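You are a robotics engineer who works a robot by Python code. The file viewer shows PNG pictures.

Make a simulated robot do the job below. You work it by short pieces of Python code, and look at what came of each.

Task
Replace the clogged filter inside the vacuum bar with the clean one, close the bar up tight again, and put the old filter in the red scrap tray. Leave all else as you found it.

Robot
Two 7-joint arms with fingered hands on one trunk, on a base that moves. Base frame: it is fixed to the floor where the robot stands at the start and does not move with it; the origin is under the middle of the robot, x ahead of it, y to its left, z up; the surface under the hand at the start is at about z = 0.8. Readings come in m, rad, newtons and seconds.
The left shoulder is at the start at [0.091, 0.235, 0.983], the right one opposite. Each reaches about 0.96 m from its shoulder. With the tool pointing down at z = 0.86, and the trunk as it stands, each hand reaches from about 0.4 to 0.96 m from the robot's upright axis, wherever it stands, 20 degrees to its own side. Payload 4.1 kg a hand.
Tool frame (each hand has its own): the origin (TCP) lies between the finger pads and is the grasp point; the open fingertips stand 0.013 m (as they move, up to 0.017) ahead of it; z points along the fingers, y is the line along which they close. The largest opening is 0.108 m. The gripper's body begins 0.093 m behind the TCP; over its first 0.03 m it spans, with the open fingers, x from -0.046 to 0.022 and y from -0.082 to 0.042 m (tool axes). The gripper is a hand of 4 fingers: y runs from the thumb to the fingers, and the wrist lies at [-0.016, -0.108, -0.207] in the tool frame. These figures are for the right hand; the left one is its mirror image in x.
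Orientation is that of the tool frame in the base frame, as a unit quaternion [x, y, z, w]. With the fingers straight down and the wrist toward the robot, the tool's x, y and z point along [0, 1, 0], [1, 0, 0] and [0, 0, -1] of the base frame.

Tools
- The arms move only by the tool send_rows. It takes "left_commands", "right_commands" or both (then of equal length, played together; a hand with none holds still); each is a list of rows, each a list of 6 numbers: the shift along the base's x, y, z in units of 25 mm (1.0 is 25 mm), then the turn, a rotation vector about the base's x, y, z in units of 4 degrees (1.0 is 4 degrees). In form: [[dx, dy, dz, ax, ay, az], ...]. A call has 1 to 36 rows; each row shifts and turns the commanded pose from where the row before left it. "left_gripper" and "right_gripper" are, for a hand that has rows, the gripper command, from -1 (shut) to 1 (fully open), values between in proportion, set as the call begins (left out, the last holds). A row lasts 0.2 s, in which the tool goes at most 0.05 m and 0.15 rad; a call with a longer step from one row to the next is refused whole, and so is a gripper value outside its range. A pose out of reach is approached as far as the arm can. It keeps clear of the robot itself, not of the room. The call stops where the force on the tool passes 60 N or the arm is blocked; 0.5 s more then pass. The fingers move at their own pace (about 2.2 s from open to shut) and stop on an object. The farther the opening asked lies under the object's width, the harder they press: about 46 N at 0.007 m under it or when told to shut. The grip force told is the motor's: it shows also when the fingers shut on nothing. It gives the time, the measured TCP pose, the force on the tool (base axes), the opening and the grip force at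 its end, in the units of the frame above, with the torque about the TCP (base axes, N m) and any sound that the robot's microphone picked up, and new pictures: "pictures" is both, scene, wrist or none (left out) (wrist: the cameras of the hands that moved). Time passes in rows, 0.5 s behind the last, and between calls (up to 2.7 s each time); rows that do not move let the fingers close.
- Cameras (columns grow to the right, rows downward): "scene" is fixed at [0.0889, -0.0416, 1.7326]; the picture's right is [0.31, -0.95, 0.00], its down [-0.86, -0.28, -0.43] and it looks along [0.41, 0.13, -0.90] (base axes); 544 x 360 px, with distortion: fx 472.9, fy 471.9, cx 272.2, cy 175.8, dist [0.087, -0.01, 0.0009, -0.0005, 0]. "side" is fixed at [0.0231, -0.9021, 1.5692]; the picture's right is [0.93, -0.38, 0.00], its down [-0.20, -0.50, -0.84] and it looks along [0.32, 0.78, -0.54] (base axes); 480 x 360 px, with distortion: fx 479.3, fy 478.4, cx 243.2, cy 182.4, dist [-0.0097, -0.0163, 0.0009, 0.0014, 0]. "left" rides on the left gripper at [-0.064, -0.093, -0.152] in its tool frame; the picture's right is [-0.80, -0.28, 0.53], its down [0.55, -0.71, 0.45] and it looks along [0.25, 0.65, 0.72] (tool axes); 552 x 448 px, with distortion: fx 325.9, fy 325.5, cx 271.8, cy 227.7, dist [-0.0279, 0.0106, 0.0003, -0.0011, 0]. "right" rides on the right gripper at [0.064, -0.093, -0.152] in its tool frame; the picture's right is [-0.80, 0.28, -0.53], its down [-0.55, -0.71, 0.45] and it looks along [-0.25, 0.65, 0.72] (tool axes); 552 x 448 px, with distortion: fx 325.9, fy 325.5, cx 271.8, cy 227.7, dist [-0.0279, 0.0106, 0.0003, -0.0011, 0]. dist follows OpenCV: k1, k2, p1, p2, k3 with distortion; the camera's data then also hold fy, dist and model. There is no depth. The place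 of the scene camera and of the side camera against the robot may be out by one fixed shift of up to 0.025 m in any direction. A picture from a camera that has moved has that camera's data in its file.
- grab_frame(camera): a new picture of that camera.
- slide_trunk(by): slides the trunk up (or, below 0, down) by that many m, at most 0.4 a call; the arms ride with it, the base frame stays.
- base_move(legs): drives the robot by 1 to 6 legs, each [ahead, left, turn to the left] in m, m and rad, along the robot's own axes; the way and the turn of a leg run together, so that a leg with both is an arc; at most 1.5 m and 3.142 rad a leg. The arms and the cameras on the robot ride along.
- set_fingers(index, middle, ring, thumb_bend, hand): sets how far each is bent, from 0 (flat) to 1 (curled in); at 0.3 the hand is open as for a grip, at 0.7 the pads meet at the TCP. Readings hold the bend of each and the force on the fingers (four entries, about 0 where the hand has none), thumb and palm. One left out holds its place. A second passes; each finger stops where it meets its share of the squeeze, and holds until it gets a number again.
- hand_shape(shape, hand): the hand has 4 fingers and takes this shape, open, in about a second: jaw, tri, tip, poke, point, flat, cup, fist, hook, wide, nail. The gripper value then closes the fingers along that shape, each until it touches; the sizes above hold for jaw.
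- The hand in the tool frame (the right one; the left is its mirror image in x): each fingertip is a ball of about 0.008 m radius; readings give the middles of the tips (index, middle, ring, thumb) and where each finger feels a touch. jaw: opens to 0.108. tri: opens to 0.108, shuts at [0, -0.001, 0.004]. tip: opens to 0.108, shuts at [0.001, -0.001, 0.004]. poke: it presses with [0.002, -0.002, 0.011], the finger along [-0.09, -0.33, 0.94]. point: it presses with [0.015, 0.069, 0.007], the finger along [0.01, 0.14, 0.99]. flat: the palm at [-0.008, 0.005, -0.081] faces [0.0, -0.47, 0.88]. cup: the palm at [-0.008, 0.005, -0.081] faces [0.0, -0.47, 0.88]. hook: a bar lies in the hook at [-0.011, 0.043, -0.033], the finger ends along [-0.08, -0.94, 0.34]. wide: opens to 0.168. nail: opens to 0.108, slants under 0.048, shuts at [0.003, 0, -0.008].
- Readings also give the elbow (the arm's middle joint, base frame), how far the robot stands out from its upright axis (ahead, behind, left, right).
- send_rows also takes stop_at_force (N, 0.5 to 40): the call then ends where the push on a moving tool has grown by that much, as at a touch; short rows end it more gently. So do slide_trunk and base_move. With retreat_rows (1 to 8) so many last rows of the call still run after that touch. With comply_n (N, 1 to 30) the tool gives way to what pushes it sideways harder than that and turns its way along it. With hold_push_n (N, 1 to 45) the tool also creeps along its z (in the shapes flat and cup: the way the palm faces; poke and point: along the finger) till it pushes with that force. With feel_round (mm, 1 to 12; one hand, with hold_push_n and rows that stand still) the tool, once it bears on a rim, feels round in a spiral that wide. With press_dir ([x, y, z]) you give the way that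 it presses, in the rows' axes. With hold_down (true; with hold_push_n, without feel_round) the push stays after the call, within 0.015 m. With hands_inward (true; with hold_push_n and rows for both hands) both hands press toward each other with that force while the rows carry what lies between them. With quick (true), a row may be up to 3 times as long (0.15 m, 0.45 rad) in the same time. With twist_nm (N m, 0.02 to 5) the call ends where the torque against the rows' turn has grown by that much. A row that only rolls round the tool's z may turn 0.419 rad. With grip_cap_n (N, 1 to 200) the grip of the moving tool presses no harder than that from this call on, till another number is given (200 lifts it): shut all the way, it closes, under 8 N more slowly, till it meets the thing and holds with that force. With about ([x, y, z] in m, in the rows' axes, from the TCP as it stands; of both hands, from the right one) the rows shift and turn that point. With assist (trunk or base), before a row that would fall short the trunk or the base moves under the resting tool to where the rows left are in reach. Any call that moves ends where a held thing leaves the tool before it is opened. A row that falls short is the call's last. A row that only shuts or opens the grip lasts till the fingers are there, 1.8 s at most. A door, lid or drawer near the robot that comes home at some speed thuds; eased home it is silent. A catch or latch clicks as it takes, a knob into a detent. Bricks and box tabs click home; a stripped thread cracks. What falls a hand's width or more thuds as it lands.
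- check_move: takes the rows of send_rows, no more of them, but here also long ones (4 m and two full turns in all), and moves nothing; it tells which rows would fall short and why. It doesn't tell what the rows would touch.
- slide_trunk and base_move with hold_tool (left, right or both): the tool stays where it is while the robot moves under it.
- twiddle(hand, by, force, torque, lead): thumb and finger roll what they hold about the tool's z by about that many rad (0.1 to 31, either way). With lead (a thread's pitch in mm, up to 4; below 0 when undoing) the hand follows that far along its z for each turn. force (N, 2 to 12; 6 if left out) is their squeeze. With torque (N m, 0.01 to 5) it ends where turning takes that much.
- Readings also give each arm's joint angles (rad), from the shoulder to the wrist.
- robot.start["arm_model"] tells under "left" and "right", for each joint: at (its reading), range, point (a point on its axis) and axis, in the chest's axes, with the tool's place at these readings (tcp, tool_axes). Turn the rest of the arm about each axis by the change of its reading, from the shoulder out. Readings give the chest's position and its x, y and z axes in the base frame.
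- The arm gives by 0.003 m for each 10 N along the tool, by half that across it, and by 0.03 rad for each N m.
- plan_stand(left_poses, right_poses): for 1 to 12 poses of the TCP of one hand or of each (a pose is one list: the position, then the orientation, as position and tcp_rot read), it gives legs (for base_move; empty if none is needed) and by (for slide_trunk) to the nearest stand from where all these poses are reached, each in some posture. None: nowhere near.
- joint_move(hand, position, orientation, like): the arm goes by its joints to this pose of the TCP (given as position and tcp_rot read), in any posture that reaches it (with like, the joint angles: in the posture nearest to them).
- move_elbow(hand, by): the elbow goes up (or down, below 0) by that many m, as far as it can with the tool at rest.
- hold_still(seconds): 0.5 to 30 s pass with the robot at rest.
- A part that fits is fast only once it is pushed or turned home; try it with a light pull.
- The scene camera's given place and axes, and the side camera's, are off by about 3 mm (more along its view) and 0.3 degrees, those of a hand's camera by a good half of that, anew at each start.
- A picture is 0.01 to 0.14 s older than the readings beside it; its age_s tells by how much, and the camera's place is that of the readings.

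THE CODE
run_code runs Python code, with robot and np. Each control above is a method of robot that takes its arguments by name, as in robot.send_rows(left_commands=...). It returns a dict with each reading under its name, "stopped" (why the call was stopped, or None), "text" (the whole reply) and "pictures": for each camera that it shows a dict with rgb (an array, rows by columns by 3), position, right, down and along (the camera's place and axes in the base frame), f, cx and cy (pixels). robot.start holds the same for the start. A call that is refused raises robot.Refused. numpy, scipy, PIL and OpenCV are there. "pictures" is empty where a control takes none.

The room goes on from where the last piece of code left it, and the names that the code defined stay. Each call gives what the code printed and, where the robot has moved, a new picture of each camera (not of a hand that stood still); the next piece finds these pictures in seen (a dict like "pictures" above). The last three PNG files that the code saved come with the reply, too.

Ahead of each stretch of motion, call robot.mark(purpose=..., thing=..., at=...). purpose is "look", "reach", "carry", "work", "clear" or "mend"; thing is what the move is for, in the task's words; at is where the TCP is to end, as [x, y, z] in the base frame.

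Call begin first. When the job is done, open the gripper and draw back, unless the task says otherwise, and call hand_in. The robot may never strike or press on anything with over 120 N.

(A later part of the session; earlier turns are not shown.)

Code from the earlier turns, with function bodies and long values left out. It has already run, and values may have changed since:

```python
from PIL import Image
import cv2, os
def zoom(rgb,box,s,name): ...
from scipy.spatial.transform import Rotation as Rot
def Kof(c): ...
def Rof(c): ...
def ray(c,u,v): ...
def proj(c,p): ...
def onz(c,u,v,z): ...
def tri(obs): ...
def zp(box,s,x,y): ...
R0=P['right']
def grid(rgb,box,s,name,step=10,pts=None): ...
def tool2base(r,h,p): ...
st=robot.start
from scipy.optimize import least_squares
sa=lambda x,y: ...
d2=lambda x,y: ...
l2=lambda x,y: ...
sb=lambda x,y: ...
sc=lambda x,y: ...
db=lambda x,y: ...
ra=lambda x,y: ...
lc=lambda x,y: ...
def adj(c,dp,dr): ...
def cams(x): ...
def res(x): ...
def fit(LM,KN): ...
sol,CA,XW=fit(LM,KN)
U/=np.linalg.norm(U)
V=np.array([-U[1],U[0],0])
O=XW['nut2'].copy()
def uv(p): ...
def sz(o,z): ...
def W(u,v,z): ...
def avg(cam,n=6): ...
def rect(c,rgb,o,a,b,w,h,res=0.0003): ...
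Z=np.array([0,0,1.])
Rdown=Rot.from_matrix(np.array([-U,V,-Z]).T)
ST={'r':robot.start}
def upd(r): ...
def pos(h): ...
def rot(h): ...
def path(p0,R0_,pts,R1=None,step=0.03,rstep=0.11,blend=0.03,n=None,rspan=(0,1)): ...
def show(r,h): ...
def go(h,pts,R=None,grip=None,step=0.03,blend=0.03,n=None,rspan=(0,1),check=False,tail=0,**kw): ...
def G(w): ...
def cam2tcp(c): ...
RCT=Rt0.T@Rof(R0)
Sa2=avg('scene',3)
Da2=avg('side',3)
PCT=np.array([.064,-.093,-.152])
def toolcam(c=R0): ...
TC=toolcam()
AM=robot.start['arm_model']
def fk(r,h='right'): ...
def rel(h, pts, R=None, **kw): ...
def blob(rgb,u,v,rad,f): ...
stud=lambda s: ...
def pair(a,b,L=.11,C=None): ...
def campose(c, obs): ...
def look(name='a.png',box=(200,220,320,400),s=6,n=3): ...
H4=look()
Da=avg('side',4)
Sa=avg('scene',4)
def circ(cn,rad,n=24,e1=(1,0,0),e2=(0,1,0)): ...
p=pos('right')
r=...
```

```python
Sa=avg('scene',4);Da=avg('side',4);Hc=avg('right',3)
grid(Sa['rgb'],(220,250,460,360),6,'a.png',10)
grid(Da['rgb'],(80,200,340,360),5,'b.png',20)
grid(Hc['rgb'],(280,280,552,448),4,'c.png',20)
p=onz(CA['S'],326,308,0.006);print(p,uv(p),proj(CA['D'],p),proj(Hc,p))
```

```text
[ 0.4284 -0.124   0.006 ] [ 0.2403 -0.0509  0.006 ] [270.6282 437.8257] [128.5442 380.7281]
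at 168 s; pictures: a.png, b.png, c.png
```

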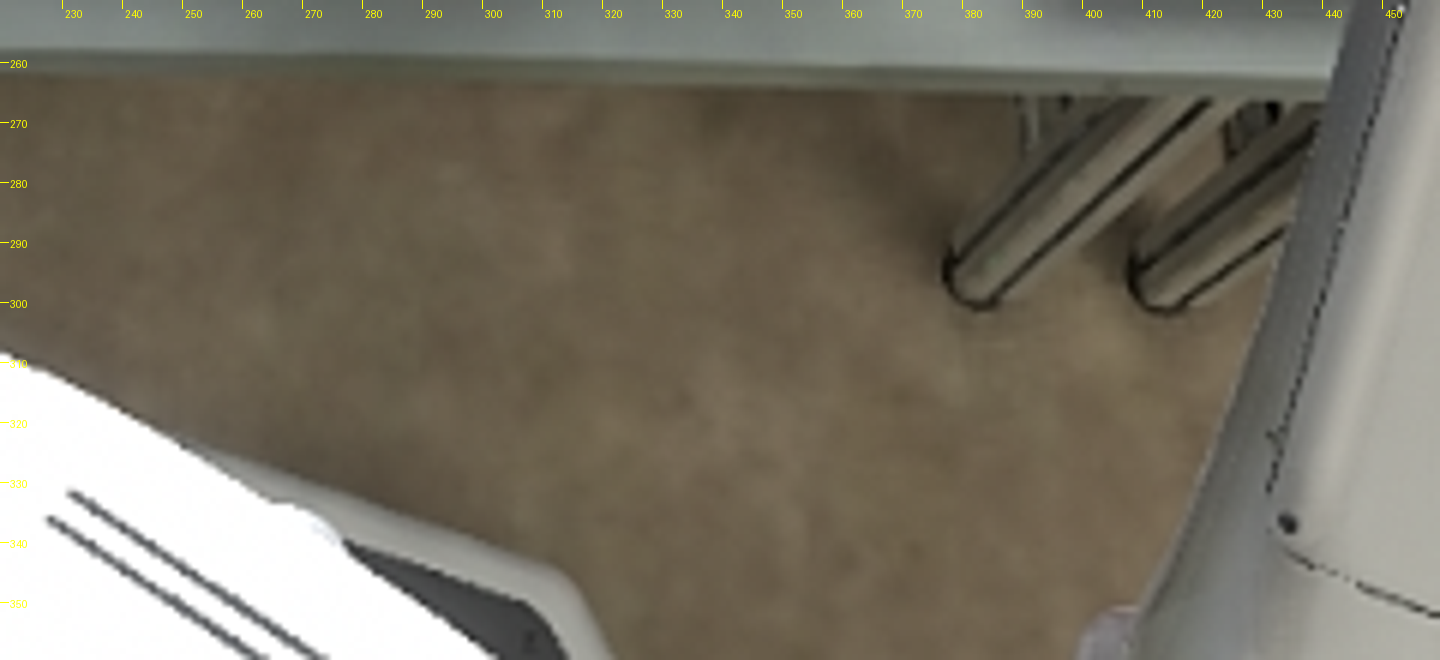

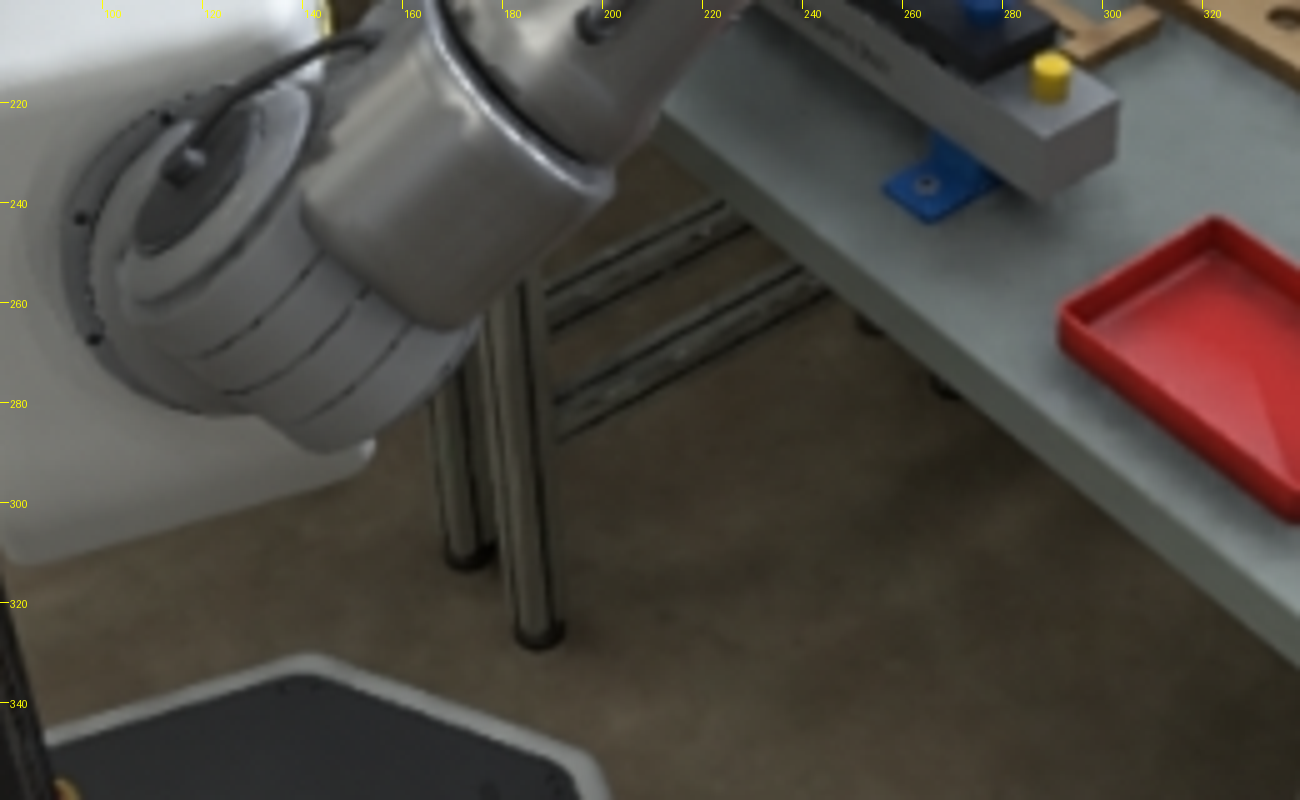

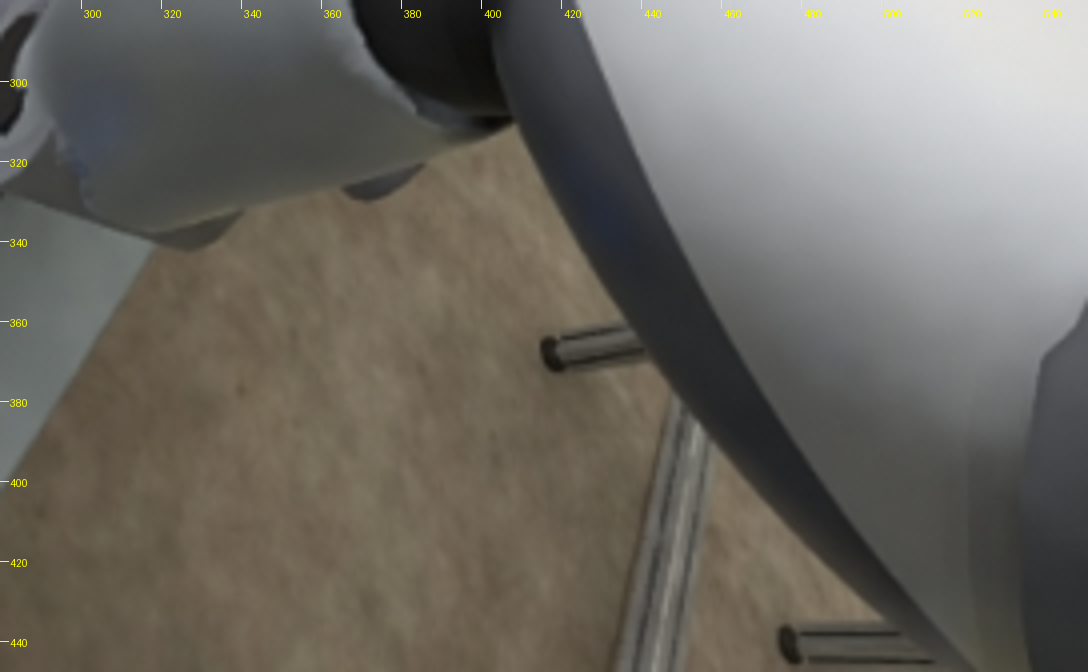

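```python
print(seen.keys())
Sb=avg('scene',4);Db=avg('side',4);Lb=avg('left',3);Hb=avg('right',3)
def dif(a,b,k=4):
    a=cv2.GaussianBlur(a.astype(np.float32),(0,0),.8);b=cv2.GaussianBlur(b.astype(np.float32),(0,0),.8)
    return np.clip(128+k*(a*b.mean()/a.mean()-b),0,255).astype(np.uint8)
Image.fromarray(dif(Db['rgb'],Da2['rgb'])).resize((1200,900)).save('a.png')
Image.fromarray(dif(Sb['rgb'],Sa2['rgb'])).resize((1360,900)).save('b.png')
Image.fromarray(dif(Hb['rgb'],H4['rgb'],1)).resize((1104,896)).save('c.png')
```

```text
dict_keys(['scene', 'right', 'left', 'side'])
at 168 s; pictures: a.png, b.png, c.png
```

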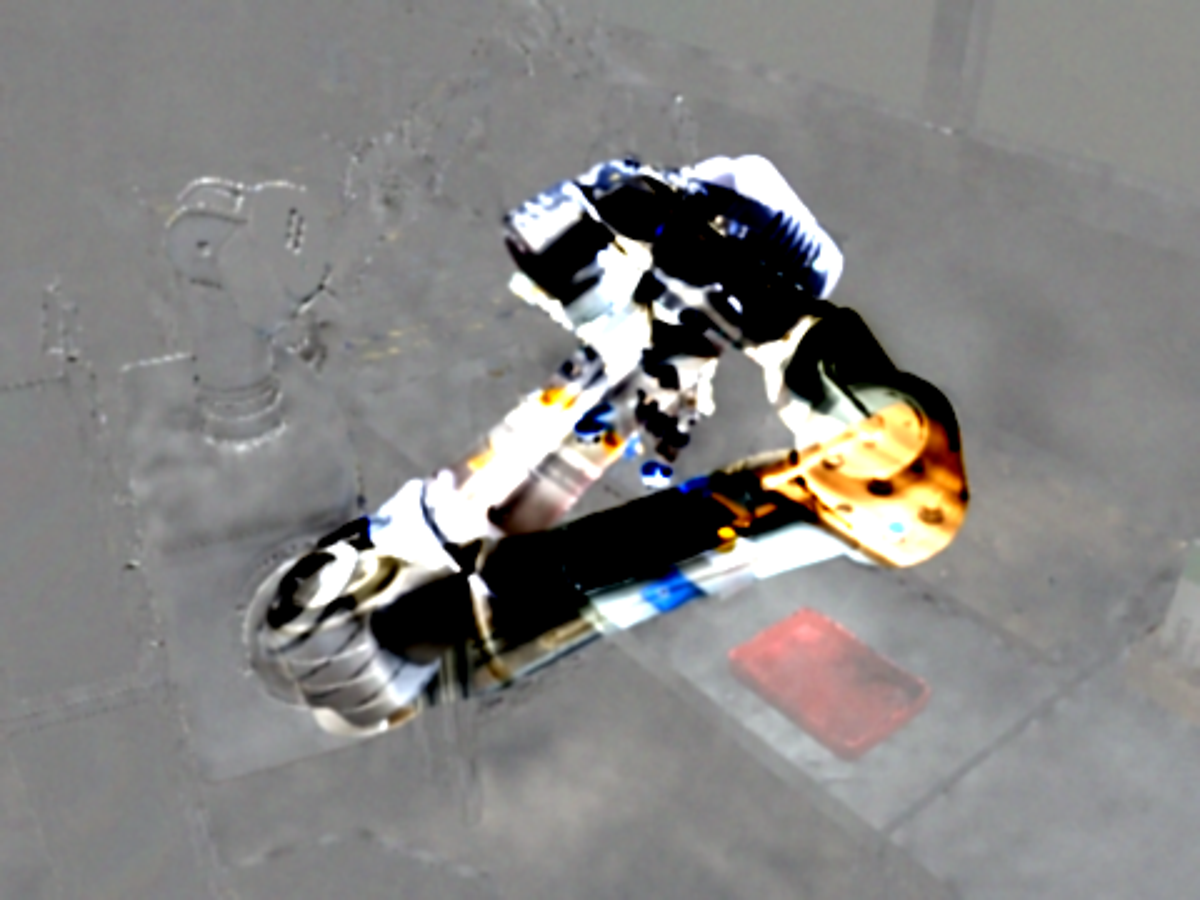

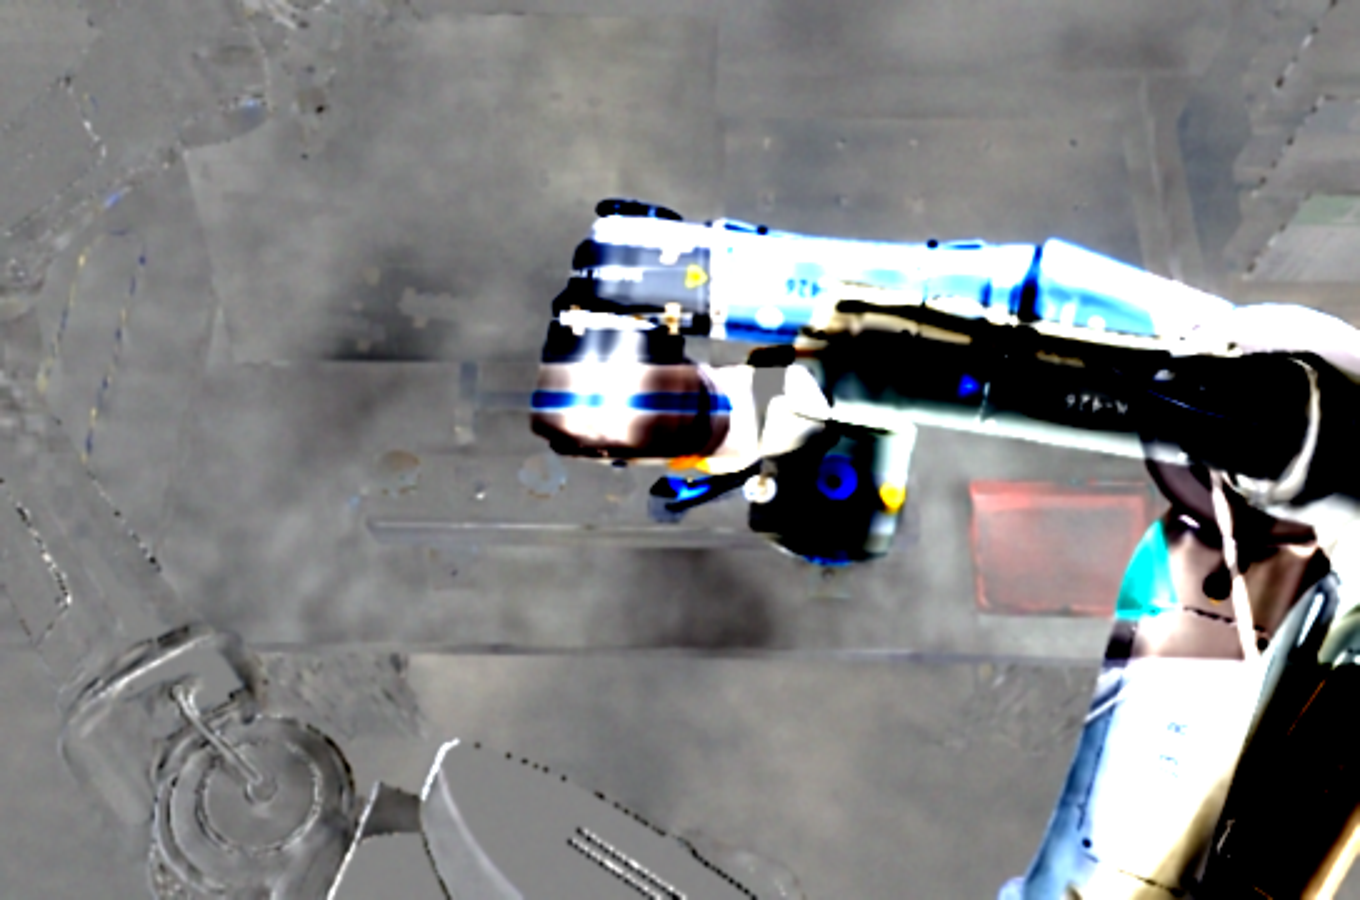

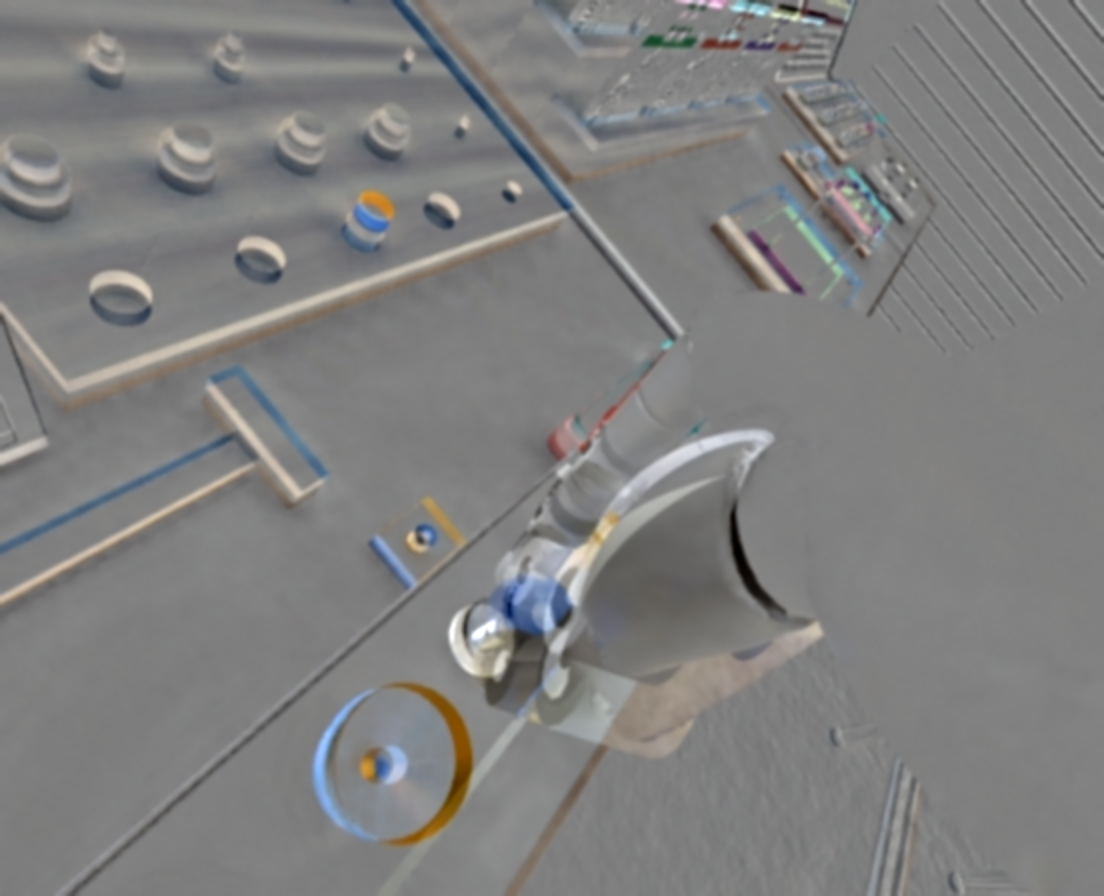

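```python
Sfall=dict(seen['scene']);Dfall=dict(seen['side']);Hfall=dict(seen['right'])
grid(Sfall['rgb'],(305,290,350,330),20,'a.png',5)
def floor(c,rgb,z=0,res=.003):
    xs=np.arange(-1.2,1.5,res);ys=np.arange(1.0,-1.2,-res)
    g=O+xs[None,:,None]*U+ys[:,None,None]*V+z*Z;g=g.reshape(-1,3)
    px=proj(c,g);q=(g-c['position'])@Rof(c);px[(q[:,2]<.05)|(np.hypot(q[:,0],q[:,1])>1.3*q[:,2])]=-10
    px=px.reshape(len(ys),len(xs),2).astype(np.float32)
    im=cv2.remap(rgb,px[...,0],px[...,1],cv2.INTER_LINEAR)
    for u in np.arange(-1,1.5,.25):
        for v in np.arange(-1,1,.25):
            cv2.circle(im,(int((u+1.2)/res),int((1-v)/res)),2,(255,255,0),-1)
            if abs(u%.5)<1e-6 and abs(v%.5)<1e-6: cv2.putText(im,f'{u:.1f},{v:.1f}',(int((u+1.2)/res)+3,int((1-v)/res)),0,.35,(255,255,0))
    return im
Image.fromarray(np.hstack([floor(CA['S'],Sb['rgb']),floor(CA['D'],Db['rgb'])])).save('b.png')
Image.fromarray(floor(Hb,Hb['rgb'])).save('c.png')
```

```text
at 168 s; pictures: a.png, b.png, c.png
```

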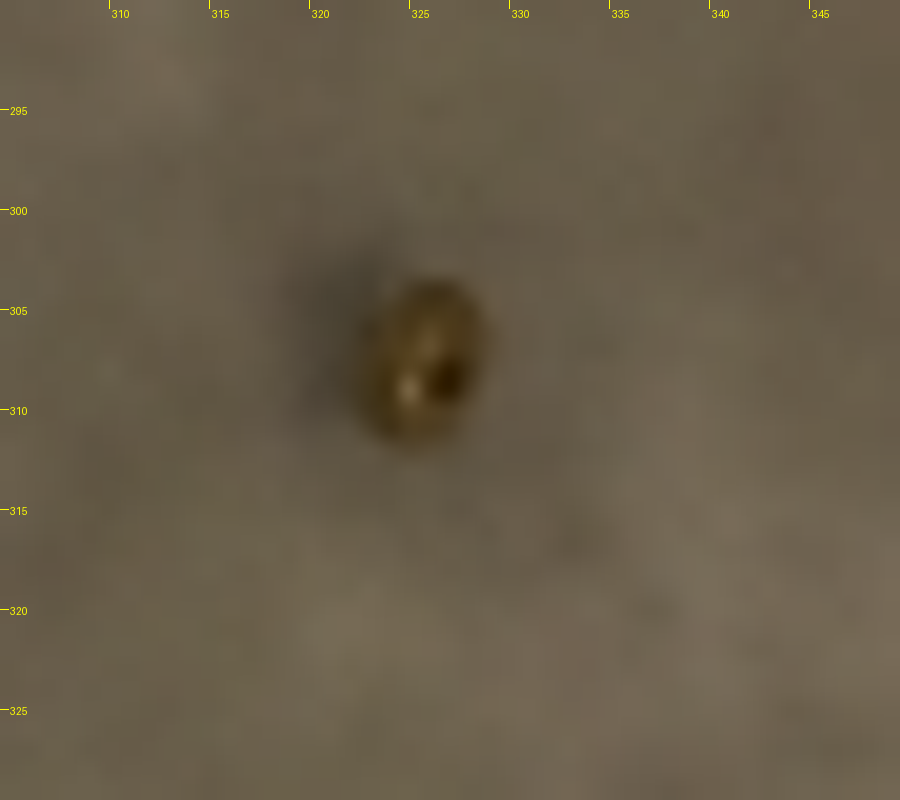

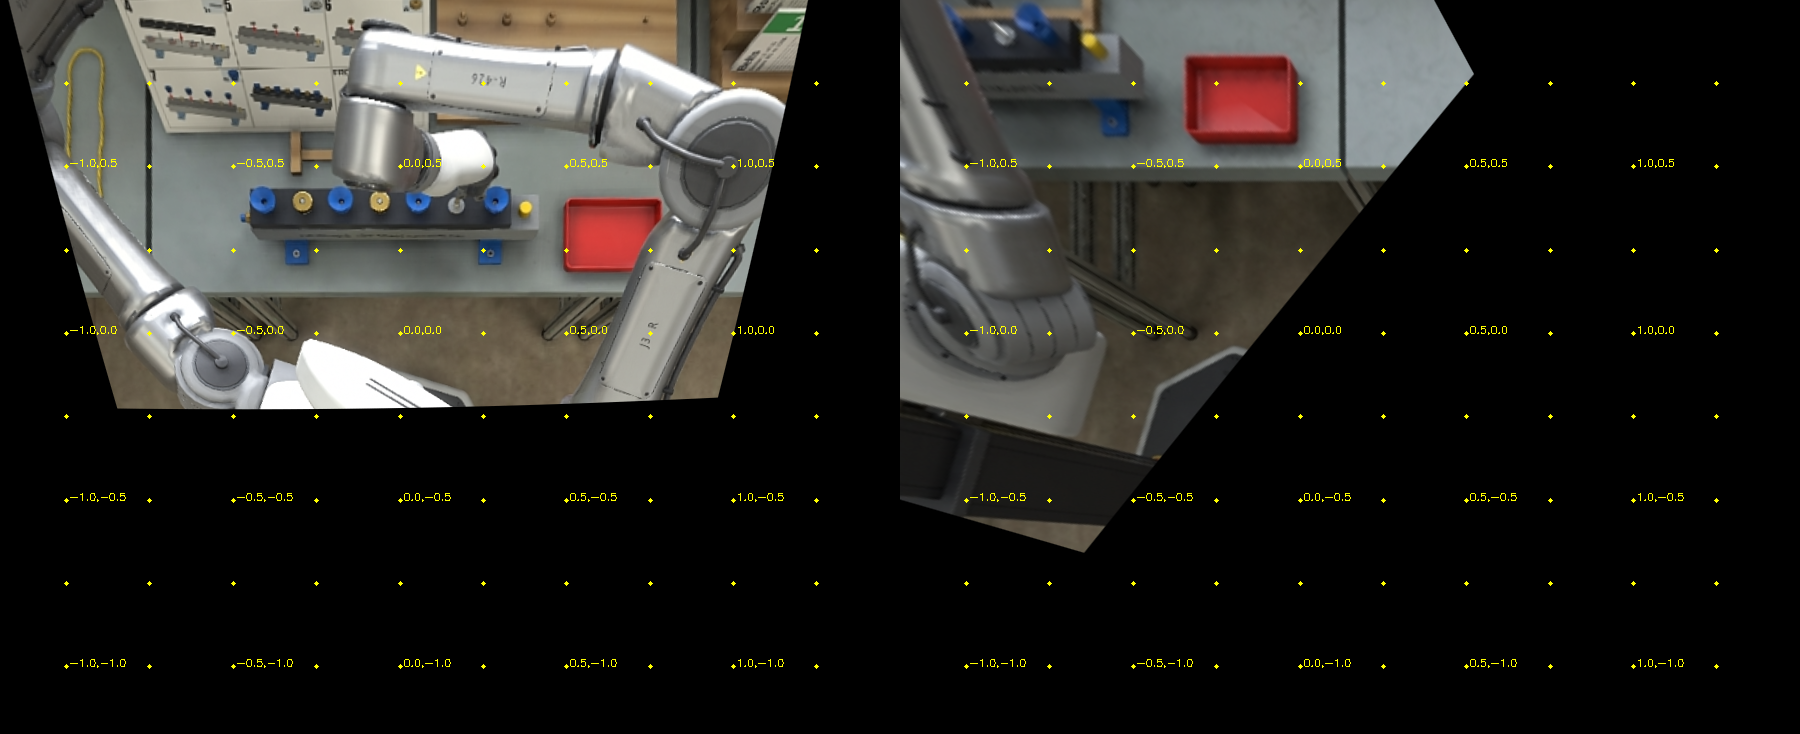

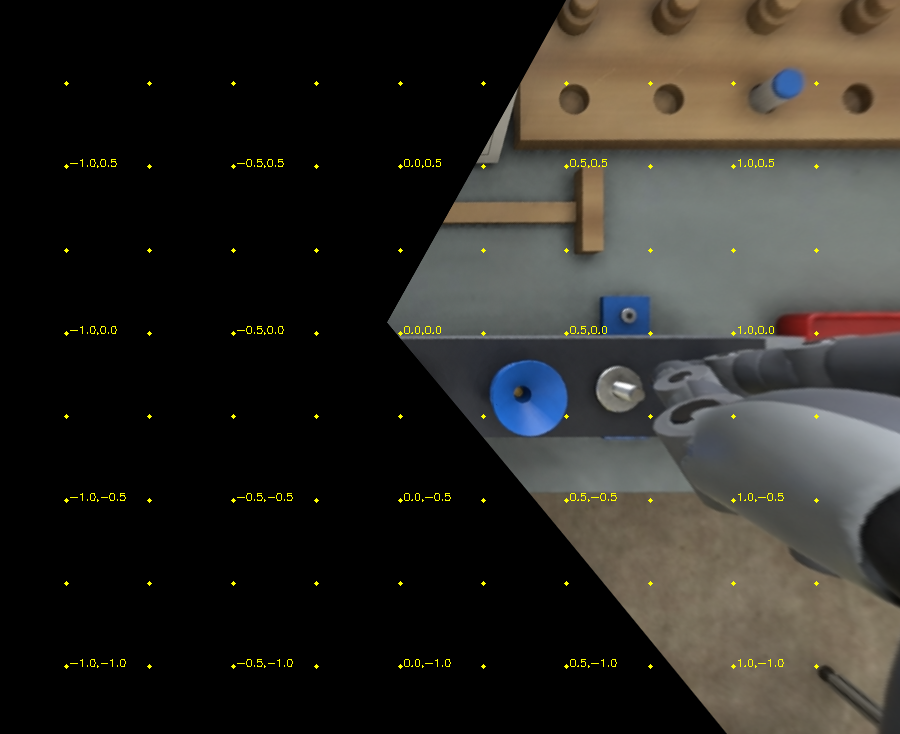

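```python
Rbase=Rot.from_matrix(np.array([[0,1,0],[1,0,0],[0,0,-1]]).T)
def Ry(deg,base=None): return Rot.from_euler('z',deg,degrees=True)*(base or Rbase)
for px in[(417,368),(476,440)]: print(uv(onz(Hb,*px,0)))
def camat(p,R):
    c=dict(R0);c['position']=np.array(p)+R.apply(PCT);c['right'],c['down'],c['along']=(R.as_matrix()@RCT).T;return c
p=pos('right')
for tgt,yaw in[((.05,-.6,1.05),-165),((0,-.65,1.05),-150),((.1,-.6,1.05),-180)]:
    print(tgt,yaw);go('right',[p+.09*Z,(.40,-.35,1.05),tgt],Ry(yaw),check=True,rspan=(.1,1),blend=.15,step=.04)
    print(proj(camat(tgt,Ry(yaw)),[W(.35,-1.25,0),W(-.35,-1.25,0),W(0,-1.25,0),W(0,-1.25,.8),W(0,-.8,0)]).round())
```

```text
[ 1.274  -1.0145  0.    ]
[ 1.2764 -1.5117  0.    ]
(0.05, -0.6, 1.05) -165
right hand would fall short: row 15, 16, 17, 18, 19, 20, 21, 22, 23, 24, 25, 26, 27 (row 15: joint 1, 3, 6 at its end (1 is at the shoulder); short by 0.004 m and 0.017 rad; another posture of the arm reaches the last pose; with assist the robot looks for a place from which the rows are in reach)
right fingertips at the last pose, as now bent (base frame): [[0.04, -0.604, 1.044], [0.05, -0.591, 1.112], [0.048, -0.572, 1.12], [0.047, -0.604, 1.049]]
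[[229. 256.]
 [346. 325.]
 [291. 293.]
 [443. 211.]
 [265. 391.]]
(0, -0.65, 1.05) -150
right hand would fall short: row 16, 17, 18, 19, 20, 21, 22, 23, 24, 25, 26, 27, 28, 29 (row 16: joint 1, 6 at its end (1 is at the shoulder); short by 0.039 m and 0.087 rad; another posture of the arm reaches the last pose; with assist the robot looks for a place from which the rows are in reach)
right fingertips at the last pose, as now bent (base frame): [[-0.009, -0.656, 1.044], [-0.003, -0.641, 1.112], [-0.009, -0.623, 1.12], [-0.002, -0.654, 1.049]]
[[253. 305.]
 [364. 407.]
 [310. 358.]
 [494. 309.]
 [262. 465.]]
(0.1, -0.6, 1.05) -180
right hand would fall short: row 17, 18, 19, 20, 21, 22, 23, 24, 25, 26, 27, 28, 29 (row 17: joint 3, 6 at its end (1 is at the shoulder); short by 0.027 m and 0.087 rad; another posture of the arm reaches the last pose; with assist the robot looks for a place from which the rows are in reach)
right fingertips at the last pose, as now bent (base frame): [[0.09, -0.601, 1.044], [0.102, -0.59, 1.112], [0.105, -0.572, 1.12], [0.096, -0.603, 1.049]]
[[200. 220.]
 [322. 262.]
 [267. 243.]
 [397. 139.]
 [262. 336.]]
at 168 s; pictures: scene, side
```

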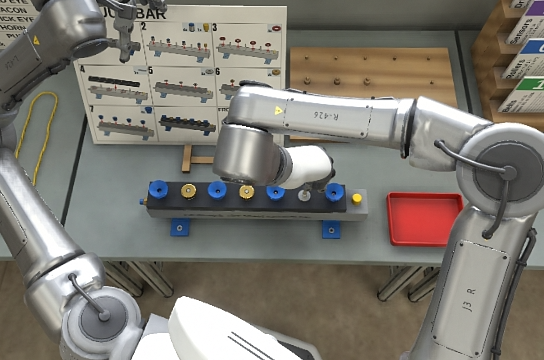

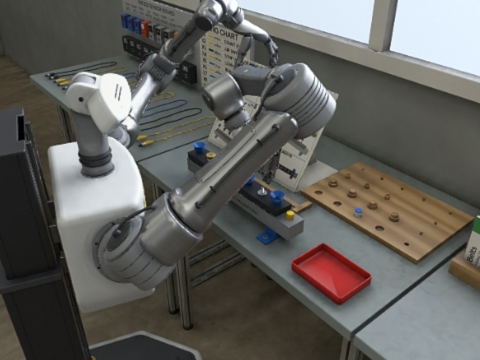

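```python
from scipy.optimize import minimize
def chain(q,h,dz=0,base=None):
    m=AM[h];pts=[];Rm=np.eye(3);t=np.zeros(3)
    for i in range(7):
        a=np.array(m['axis'][i]);a=a/np.linalg.norm(a);p=np.array(m['point'][i]);th=q[i]-m['at'][i]
        pts.append(Rm@p+t)
        K=np.array([[0,-a[2],a[1]],[a[2],0,-a[0]],[-a[1],a[0],0]]);Q=np.eye(3)+np.sin(th)*K+(1-np.cos(th))*K@K
        t=t+Rm@(p-Q@p);Rm=Rm@Q
    pts.append(Rm@np.array(m['tcp'])+t);A=Rm@np.array(m['tool_axes']).T
    Cx=np.array(st['chest axes']).T
    pts=np.array(pts)@Cx.T+np.array(st['chest position'])+[0.004,0,dz-.003];A=Cx@A
    if base is not None:
        B=Rot.from_euler('z',base[2]).as_matrix();pts=pts@B.T+[base[0],base[1],0];A=B@A
    return pts,A
def spheres(q,h,dz=0,base=None):
    p,A=chain(q,h,dz,base);S_=[]
    for i,j,r0,r1,n in[(1,3,.075,.08,5),(3,5,.075,.05,5),(5,7,.055,.04,4)]:
        for t in np.linspace(0,1,n): S_.append(np.r_[p[i]+(p[j]-p[i])*t,r0+(r1-r0)*t])
    S_.append(np.r_[p[7]+A@(PCT*[1 if h=='right' else -1,1,1]),.03])
    for y in(-.06,.06): S_.append(np.r_[p[7]+A@[0,y,0],.015])
    return np.array(S_)
def UV(P_): P_=P_[:,:3]-O;return np.c_[P_@U,P_@V,P_[:,2]]
def boxd(P_,lo,hi):
    d=np.maximum(np.array(lo)-P_,P_-np.array(hi));return np.linalg.norm(np.maximum(d,0),axis=1)+np.minimum(d.max(1),0)
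ROOM=[([-3,-.11,.70],[3,.6,.83]),([-.21,-.03,.8],[.24,.03,.92]),([-3,.3,.8],[.07,.6,1.1]),([-.36,.2,.8],[.07,.6,.96]),([.5,.15,.8],[1,.6,1.1]),([.42,-.04,0],[.59,.03,.8]),([-.48,-.04,0],[-.30,.03,.8]),([.42,0,.1],[.59,.5,.25]),([-.48,0,.1],[-.30,.5,.25])]
def roomd(S_): 
    P_=UV(S_);return min((boxd(P_,*b)-S_[:,3]).min() for b in ROOM)
def selfd(S_,dz):
    T=S_[3:];P_=T[:,:3]
    return min((boxd(P_,[-.12,-.17,.72+dz],[.17,.17,1.12+dz])-T[:,3]).min(),(boxd(P_,[-.3,-.12,0],[-.1,.12,1.4])-T[:,3]).min(),(boxd(P_,[-.29,-.27,0],[.28,.27,.25])-T[:,3]).min(),(np.linalg.norm(P_-[.1,0,1.3+dz],axis=1)-.14-T[:,3]).min())
qR=np.array(ST['r']['right_joint angles']);qL=np.array(ST['r']['left_joint angles'])
print(chain(qR,'right')[0][[3,7]],pos('right'));print(chain(qL,'left')[0][[3,7]],pos('left'))
rng_={h:np.array(AM[h]['range']) for h in AM}
def pathd(q0,q1,h,dz=0,n=9): return min(roomd(spheres(q0+(q1-q0)*t,h,dz)) for t in np.linspace(0,1,n))
def costL(q):
    S_=spheres(q,'left');P_=UV(S_)
    pen=np.maximum(0,(P_[2:,1]+S_[2:,3])+.17).sum()+max(0,.04-selfd(spheres(q,'left',-.45),-.45))+np.maximum(0,.55-(S_[:,2]-S_[:,3])).sum()+np.maximum(0,-.8-(P_[:,1]-S_[:,3])).sum()
    return ((q-qL)**2).sum()+300*pen**2+20*pen+100*max(0,.01-pathd(qL,q,'left',n=6))
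best=[]
rs=np.random.RandomState(0)
for k in range(5):
    s=minimize(costL,np.clip(qL+rs.randn(7)*.6,rng_['left'][:,0]+.15,rng_['left'][:,1]-.15),bounds=rng_['left']+[.08,-.08],method='SLSQP',options={'maxiter':40})
    best.append((s.fun,s.x));S_=spheres(s.x,'left')
    print(round(s.fun,2),s.x,UV(chain(s.x,'left')[0])[[3,5,7]].round(2).tolist(),round(pathd(qL,s.x,'left'),3),(UV(S_)[2:,1]+S_[2:,3]).max().round(3))
bestL=sorted(best,key=lambda a:a[0])[0][1]
```

```text
[[ 0.3934 -0.2165  1.2374]
 [ 0.4433  0.0182  0.9323]] [0.4415 0.0181 0.9325]
[[0.307  0.5506 1.0442]
 [0.5652 0.3548 1.0895]] [0.565  0.3555 1.0891]
1.61 [ 2.0221  2.1915 -0.0471  2.0988  1.4189 -1.927   0.9093] [[-0.57, -0.28, 1.08], [-0.45, -0.44, 1.36], [-0.48, -0.21, 1.39]] 0.008 -0.17
2.23 [ 1.7338  2.1724  0.1748  2.4333  1.6108 -1.1319  0.9962] [[-0.56, -0.28, 1.11], [-0.32, -0.39, 1.32], [-0.2, -0.21, 1.4]] 0.008 -0.17
1.4 [ 1.7425  2.0823  0.2542  2.1286  1.3247 -1.7885  0.9452] [[-0.56, -0.25, 1.11], [-0.41, -0.43, 1.37], [-0.42, -0.21, 1.44]] 0.008 -0.17
1.39 [ 1.8257  2.0822  0.2236  2.0134  1.4679 -1.8614  0.9071] [[-0.56, -0.25, 1.11], [-0.46, -0.44, 1.38], [-0.44, -0.21, 1.43]] 0.008 -0.17
1.38 [ 1.7656  2.0823  0.2414  2.0316  1.3079 -1.8745  0.8891] [[-0.56, -0.25, 1.11], [-0.44, -0.44, 1.38], [-0.46, -0.21, 1.44]] 0.008 -0.17
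at 168 s; pictures: none, as the robot has not moved
```

```python
DZ=-.40
def costL(q):
    S_=spheres(q,'left');P_=UV(S_)
    pen=np.maximum(0,(P_[2:,1]+S_[2:,3])+.24).sum()+max(0,.04-selfd(spheres(q,'left',-.45),-.45))+np.maximum(0,.55-(S_[:,2]-S_[:,3])).sum()+np.maximum(0,-.75-(P_[:,1]-S_[:,3])).sum()
    return ((q-qL)**2).sum()+300*pen**2+20*pen
s=minimize(costL,bestL,bounds=rng_['left']+[.08,-.08],method='SLSQP');bestL=s.x
print(s.fun,s.x,UV(chain(s.x,'left')[0])[[3,5,7]].round(2).tolist(),[round(roomd(spheres(qL+(s.x-qL)*t,'left')),3) for t in np.linspace(0,1,9)])
FL=np.array([W(u,v,0) for u,v in[(.05,.45),(.3,.15),(.3,.45),(.7,.45),(.7,.15),(.05,.15)]])
def pinproj(p,A,X):
    q=(X-(p+A@PCT))@(A@RCT);z=np.maximum(q[:,2],.05);return np.c_[271.8+326*q[:,0]/z,227.7+326*q[:,1]/z]
HM=np.array([[345,140],[400,138],[560,200],[560,460],[470,460],[400,335],[340,392],[228,385],[228,340],[255,250]],np.float32)
def viewpen(px):
    e=np.maximum(0,np.maximum(10-px,px-[542,438])).sum()
    return (e+sum(max(0,cv2.pointPolygonTest(HM,(float(a),float(b)),True)) for a,b in px))/1000
qR0=np.array([1.803,0.794,-0.997,2.105,-1.717,1.642,-1.724])
def costR(q):
    S_=spheres(q,'right',DZ);P_=UV(S_);p,A=chain(q,'right',DZ);cp=UV((p[7]+A@PCT)[None])[0]
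    pen=np.maximum(0,(P_[2:,1]+S_[2:,3])+.16).sum()+max(0,.05-selfd(S_,DZ))+np.maximum(0,.12-(S_[:,2]-S_[:,3])).sum()+np.maximum(0,-.75-(P_[:,1]-S_[:,3])).sum()+viewpen(pinproj(p[7],A,FL))+max(0,cp[2]-.6)
    return ((q-qR0)**2).sum()+300*pen**2+20*pen+3*(cp[0]-.35)**2
best=[]
for k in range(10):
    s=minimize(costR,np.clip(qR0+rs.randn(7)*.8,rng_['right'][:,0]+.15,rng_['right'][:,1]-.15),bounds=rng_['right']+[.1,-.1],method='SLSQP',options={'maxiter':60})
    best.append((s.fun,s.x));p,A=chain(s.x,'right',DZ)
    print(round(s.fun,2),s.x.round(2),UV(p)[[3,5,7]].round(2).tolist(),np.degrees((Rot.from_matrix(A)*Rdown.inv()).as_rotvec()).round(),round(pathd(qR0,s.x,'right'),3))
bestR=sorted(best,key=lambda a:a[0])[0][1]
```

```text
1.8266975692509184 [ 1.4845  2.4792  0.3228  1.996   1.4485 -1.9271  0.8215] [[-0.53, -0.4, 1.12], [-0.36, -0.49, 1.4], [-0.46, -0.28, 1.42]] [np.float64(0.008), np.float64(0.059), np.float64(0.131), np.float64(0.142), np.float64(0.142), np.float64(0.142), np.float64(0.143), np.float64(0.143), np.float64(0.143)]
813924.18 [ 1.93  1.78 -0.04  1.8  -1.96  0.8  -2.85] [[0.59, -0.48, 0.75], [0.38, -0.51, 1.01], [0.36, -0.37, 1.19]] [   2. -119.    4.] -0.009
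8.18 [ 1.17  2.29 -1.59  1.84 -0.79  1.05 -0.69] [[0.53, -0.61, 0.73], [0.68, -0.33, 0.66], [0.66, -0.21, 0.46]] [-76. -38. 151.] -0.04
40.34 [ 2.87 -0.13 -2.13  2.35 -0.71  0.22 -2.69] [[0.01, -0.23, 0.86], [0.01, -0.24, 0.52], [0.09, -0.25, 0.31]] [-45.  25.  51.] -0.022
7.6 [ 1.5   1.96 -1.68  2.41 -1.2   0.89 -2.9 ] [[0.6, -0.51, 0.7], [0.44, -0.23, 0.61], [0.35, -0.21, 0.39]] [11. 27.  8.] -0.04
215752.41 [ 0.42  0.94 -1.32  0.8  -1.35  0.92 -1.68] [[0.56, -0.36, 0.35], [0.62, -0.17, 0.08], [0.54, -0.19, -0.14]] [  18.   52. -114.] -0.113
1070693.68 [ 2.39  0.9  -0.09  1.12 -1.4   1.09 -2.42] [[0.42, -0.26, 0.91], [0.34, -0.39, 1.2], [0.13, -0.33, 1.27]] [ 75. -39.  51.] -0.009
136.41 [ 2.08  1.5  -0.53  1.72 -0.98  1.49 -1.65] [[0.57, -0.37, 0.8], [0.36, -0.37, 1.05], [0.21, -0.22, 0.96]] [55.  3. -7.] -0.009
151.94 [-1.05  2.07 -2.18  2.41  2.76 -1.91 -2.9 ] [[0.58, -0.51, 0.73], [0.33, -0.73, 0.74], [0.22, -0.52, 0.77]] [ 96.  -1. -28.] -0.103
17.68 [ 2.28  1.38  0.77  2.41  0.48  1.37 -0.83] [[0.56, -0.39, 0.82], [0.42, -0.68, 0.72], [0.33, -0.65, 0.51]] [ 7. 18. 19.] -0.009
8.6 [ 2.8   2.45 -1.52  0.41 -1.46  1.88 -1.01] [[0.58, -0.58, 0.54], [0.88, -0.69, 0.63], [0.93, -0.47, 0.61]] [-122.  -45.   81.] -0.009
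at 168 s; pictures: none, as the robot has not moved
```

```python
p=pos('right')
def ik(pt,Rt,q0,h='right',dz=0,base=None,w=.02):
    def f(q):
        p,A=chain(q,h,dz,base);return np.r_[(p[7]-pt)*10,(Rot.from_matrix(A)*Rt.inv()).as_rotvec()*3,w*(q-q0)]
    s=least_squares(f,np.clip(q0,rng_[h][:,0]+.02,rng_[h][:,1]-.02),bounds=(rng_[h][:,0]+.01,rng_[h][:,1]-.01));return s.x,np.linalg.norm(s.fun[:6])
for tgt,Rt in[(W(.45,-.25,.90),Rdown),(W(.5,-.25,.90),Ry(-15,Rdown)),(W(.5,-.24,.88),Ry(-30,Rdown)),(W(.42,-.22,.86),Ry(-10,Rdown)),(W(.55,-.25,.9),Ry(0,Rdown))]:
    print(uv(tgt),tgt);go('right',[p+.05*Z,W(.35,-.1,.99),tgt+.05*Z,tgt],Rt,check=True,rspan=(.1,.9),blend=.1,step=.04)
    q,e=ik(tgt,Rt,qR0);print(q,e,UV(chain(q,'right')[0])[[3,5]].round(2).tolist())
    print(proj(camat(tgt,Rt),FL).round().tolist())
```

```text
[ 0.45 -0.25  0.9 ] [ 0.2992 -0.3826  0.9   ]
every row is in reach
right fingertips at the last pose, as now bent (base frame): [[0.31, -0.378, 0.895], [0.3, -0.392, 0.963], [0.302, -0.41, 0.971], [0.302, -0.378, 0.9]]
[ 2.5761  2.5556 -1.9603  2.4118 -1.3984  1.5531 -2.992 ] 0.0028051732130065688 [[0.55, -0.62, 0.91], [0.47, -0.36, 1.11]]
[[107.0, 154.0], [122.0, 251.0], [167.0, 193.0], [252.0, 248.0], [224.0, 311.0], [48.0, 208.0]]
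[ 0.5  -0.25  0.9 ] [ 0.3137 -0.4305  0.9   ]
every row is in reach
right fingertips at the last pose, as now bent (base frame): [[0.325, -0.429, 0.894], [0.312, -0.439, 0.962], [0.31, -0.458, 0.97], [0.318, -0.427, 0.9]]
[ 1.9686  2.509  -1.6386  2.3596 -1.3902  1.2228 -2.9134] 0.0006632631218629635 [[0.51, -0.68, 1.01], [0.49, -0.36, 1.11]]
[[20.0, 138.0], [65.0, 242.0], [101.0, 170.0], [206.0, 211.0], [190.0, 279.0], [-35.0, 212.0]]
[ 0.5  -0.24  0.88] [ 0.3233 -0.4275  0.88  ]
every row is in reach
right fingertips at the last pose, as now bent (base frame): [[0.334, -0.429, 0.874], [0.319, -0.436, 0.942], [0.312, -0.453, 0.95], [0.328, -0.425, 0.879]]
[ 1.798   2.4468 -1.5376  2.446  -1.5602  1.1759 -2.5012] 0.0006289920769255093 [[0.51, -0.67, 1.05], [0.46, -0.34, 1.09]]
[[-77.0, 143.0], [16.0, 251.0], [35.0, 163.0], [163.0, 187.0], [164.0, 261.0], [-118.0, 242.0]]
[ 0.42 -0.22  0.86] [ 0.3191 -0.3452  0.86  ]
right hand would fall short: row 15 (row 15: joint 1, 2, 4 at its end (1 is at the shoulder); short by 0.009 m and 0.0 rad; another posture of the arm reaches the last pose; with assist the robot looks for a place from which the rows are in reach)
right fingertips at the last pose, as now bent (base frame): [[0.33, -0.343, 0.854], [0.319, -0.354, 0.922], [0.318, -0.373, 0.93], [0.323, -0.342, 0.859]]
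[-0.1978  1.3447  0.8624  2.5033 -1.5604  1.6293 -2.5158] 0.012240937048483353 [[0.6, -0.55, 0.9], [0.42, -0.33, 1.07]]
[[68.0, 149.0], [104.0, 254.0], [141.0, 184.0], [239.0, 230.0], [221.0, 299.0], [12.0, 219.0]]
[ 0.55 -0.25  0.9 ] [ 0.3283 -0.4783  0.9   ]
right hand would fall short: row 15, 16, 17, 18 (row 15: joint 7 at its end (1 is at the shoulder); short by 0.014 m and 0.035 rad; another posture of the arm reaches the last pose; with assist the robot looks for a place from which the rows are in reach)
right fingertips at the last pose, as now bent (base frame): [[0.339, -0.474, 0.894], [0.329, -0.488, 0.962], [0.332, -0.506, 0.97], [0.331, -0.474, 0.899]]
[ 2.8661  2.5556 -2.1182  2.2208 -1.5489  1.7804 -2.992 ] 0.5831774670876718 [[0.57, -0.56, 0.89], [0.52, -0.33, 1.13]]
[[82.0, 137.0], [93.0, 235.0], [144.0, 177.0], [231.0, 235.0], [200.0, 297.0], [16.0, 190.0]]
at 168 s; pictures: scene, side
```

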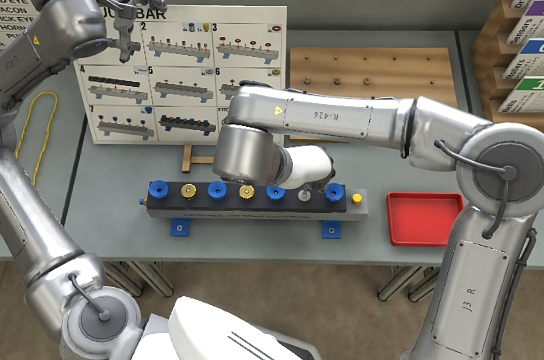

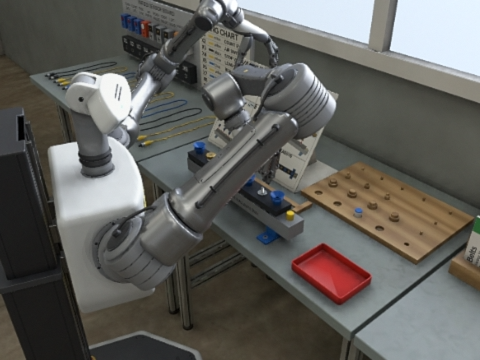

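```python
tgt=W(.5,-.25,.88)
robot.mark(purpose='mend',thing='fallen brass nut (find it under the table)',at=list(tgt))
p=pos('right')
r=go('right',[p+.05*Z,W(.35,-.1,.99),tgt+.05*Z,tgt],Ry(-15,Rdown),rspan=(.1,.9),blend=.1,step=.035)
print(r['right_joint angles'],uv(r['right_elbow']))
H7=look('a.png',(0,100,330,400),4,5)
Image.fromarray(floor(H7,H7['rgb'],res=.002)).save('b.png')
```

```text
t 173.0 stopped None | uv [ 0.5    -0.2491  0.8797] rot err [  0.3    0.21 -15.17] F [-0.4, -0.3, 0.0] T [-0.05, 0.01, 0.05] open 0.0 ff 45.5 [0.0, 0.1, 0.1, 0.1, 0.0, 0.0]
   > right joints allow a turn about the tool's z of: [0.524, 0.0]
[2.145, 2.532, -1.803, 2.379, -1.487, 1.281, -2.89] [ 0.5203 -0.6735  0.9814]
cam->tcp [ 0.499  -0.2478  0.8787] [  0.244    0.0949 -15.0819]
at 173 s; pictures: scene, right, side, a.png, b.png
```

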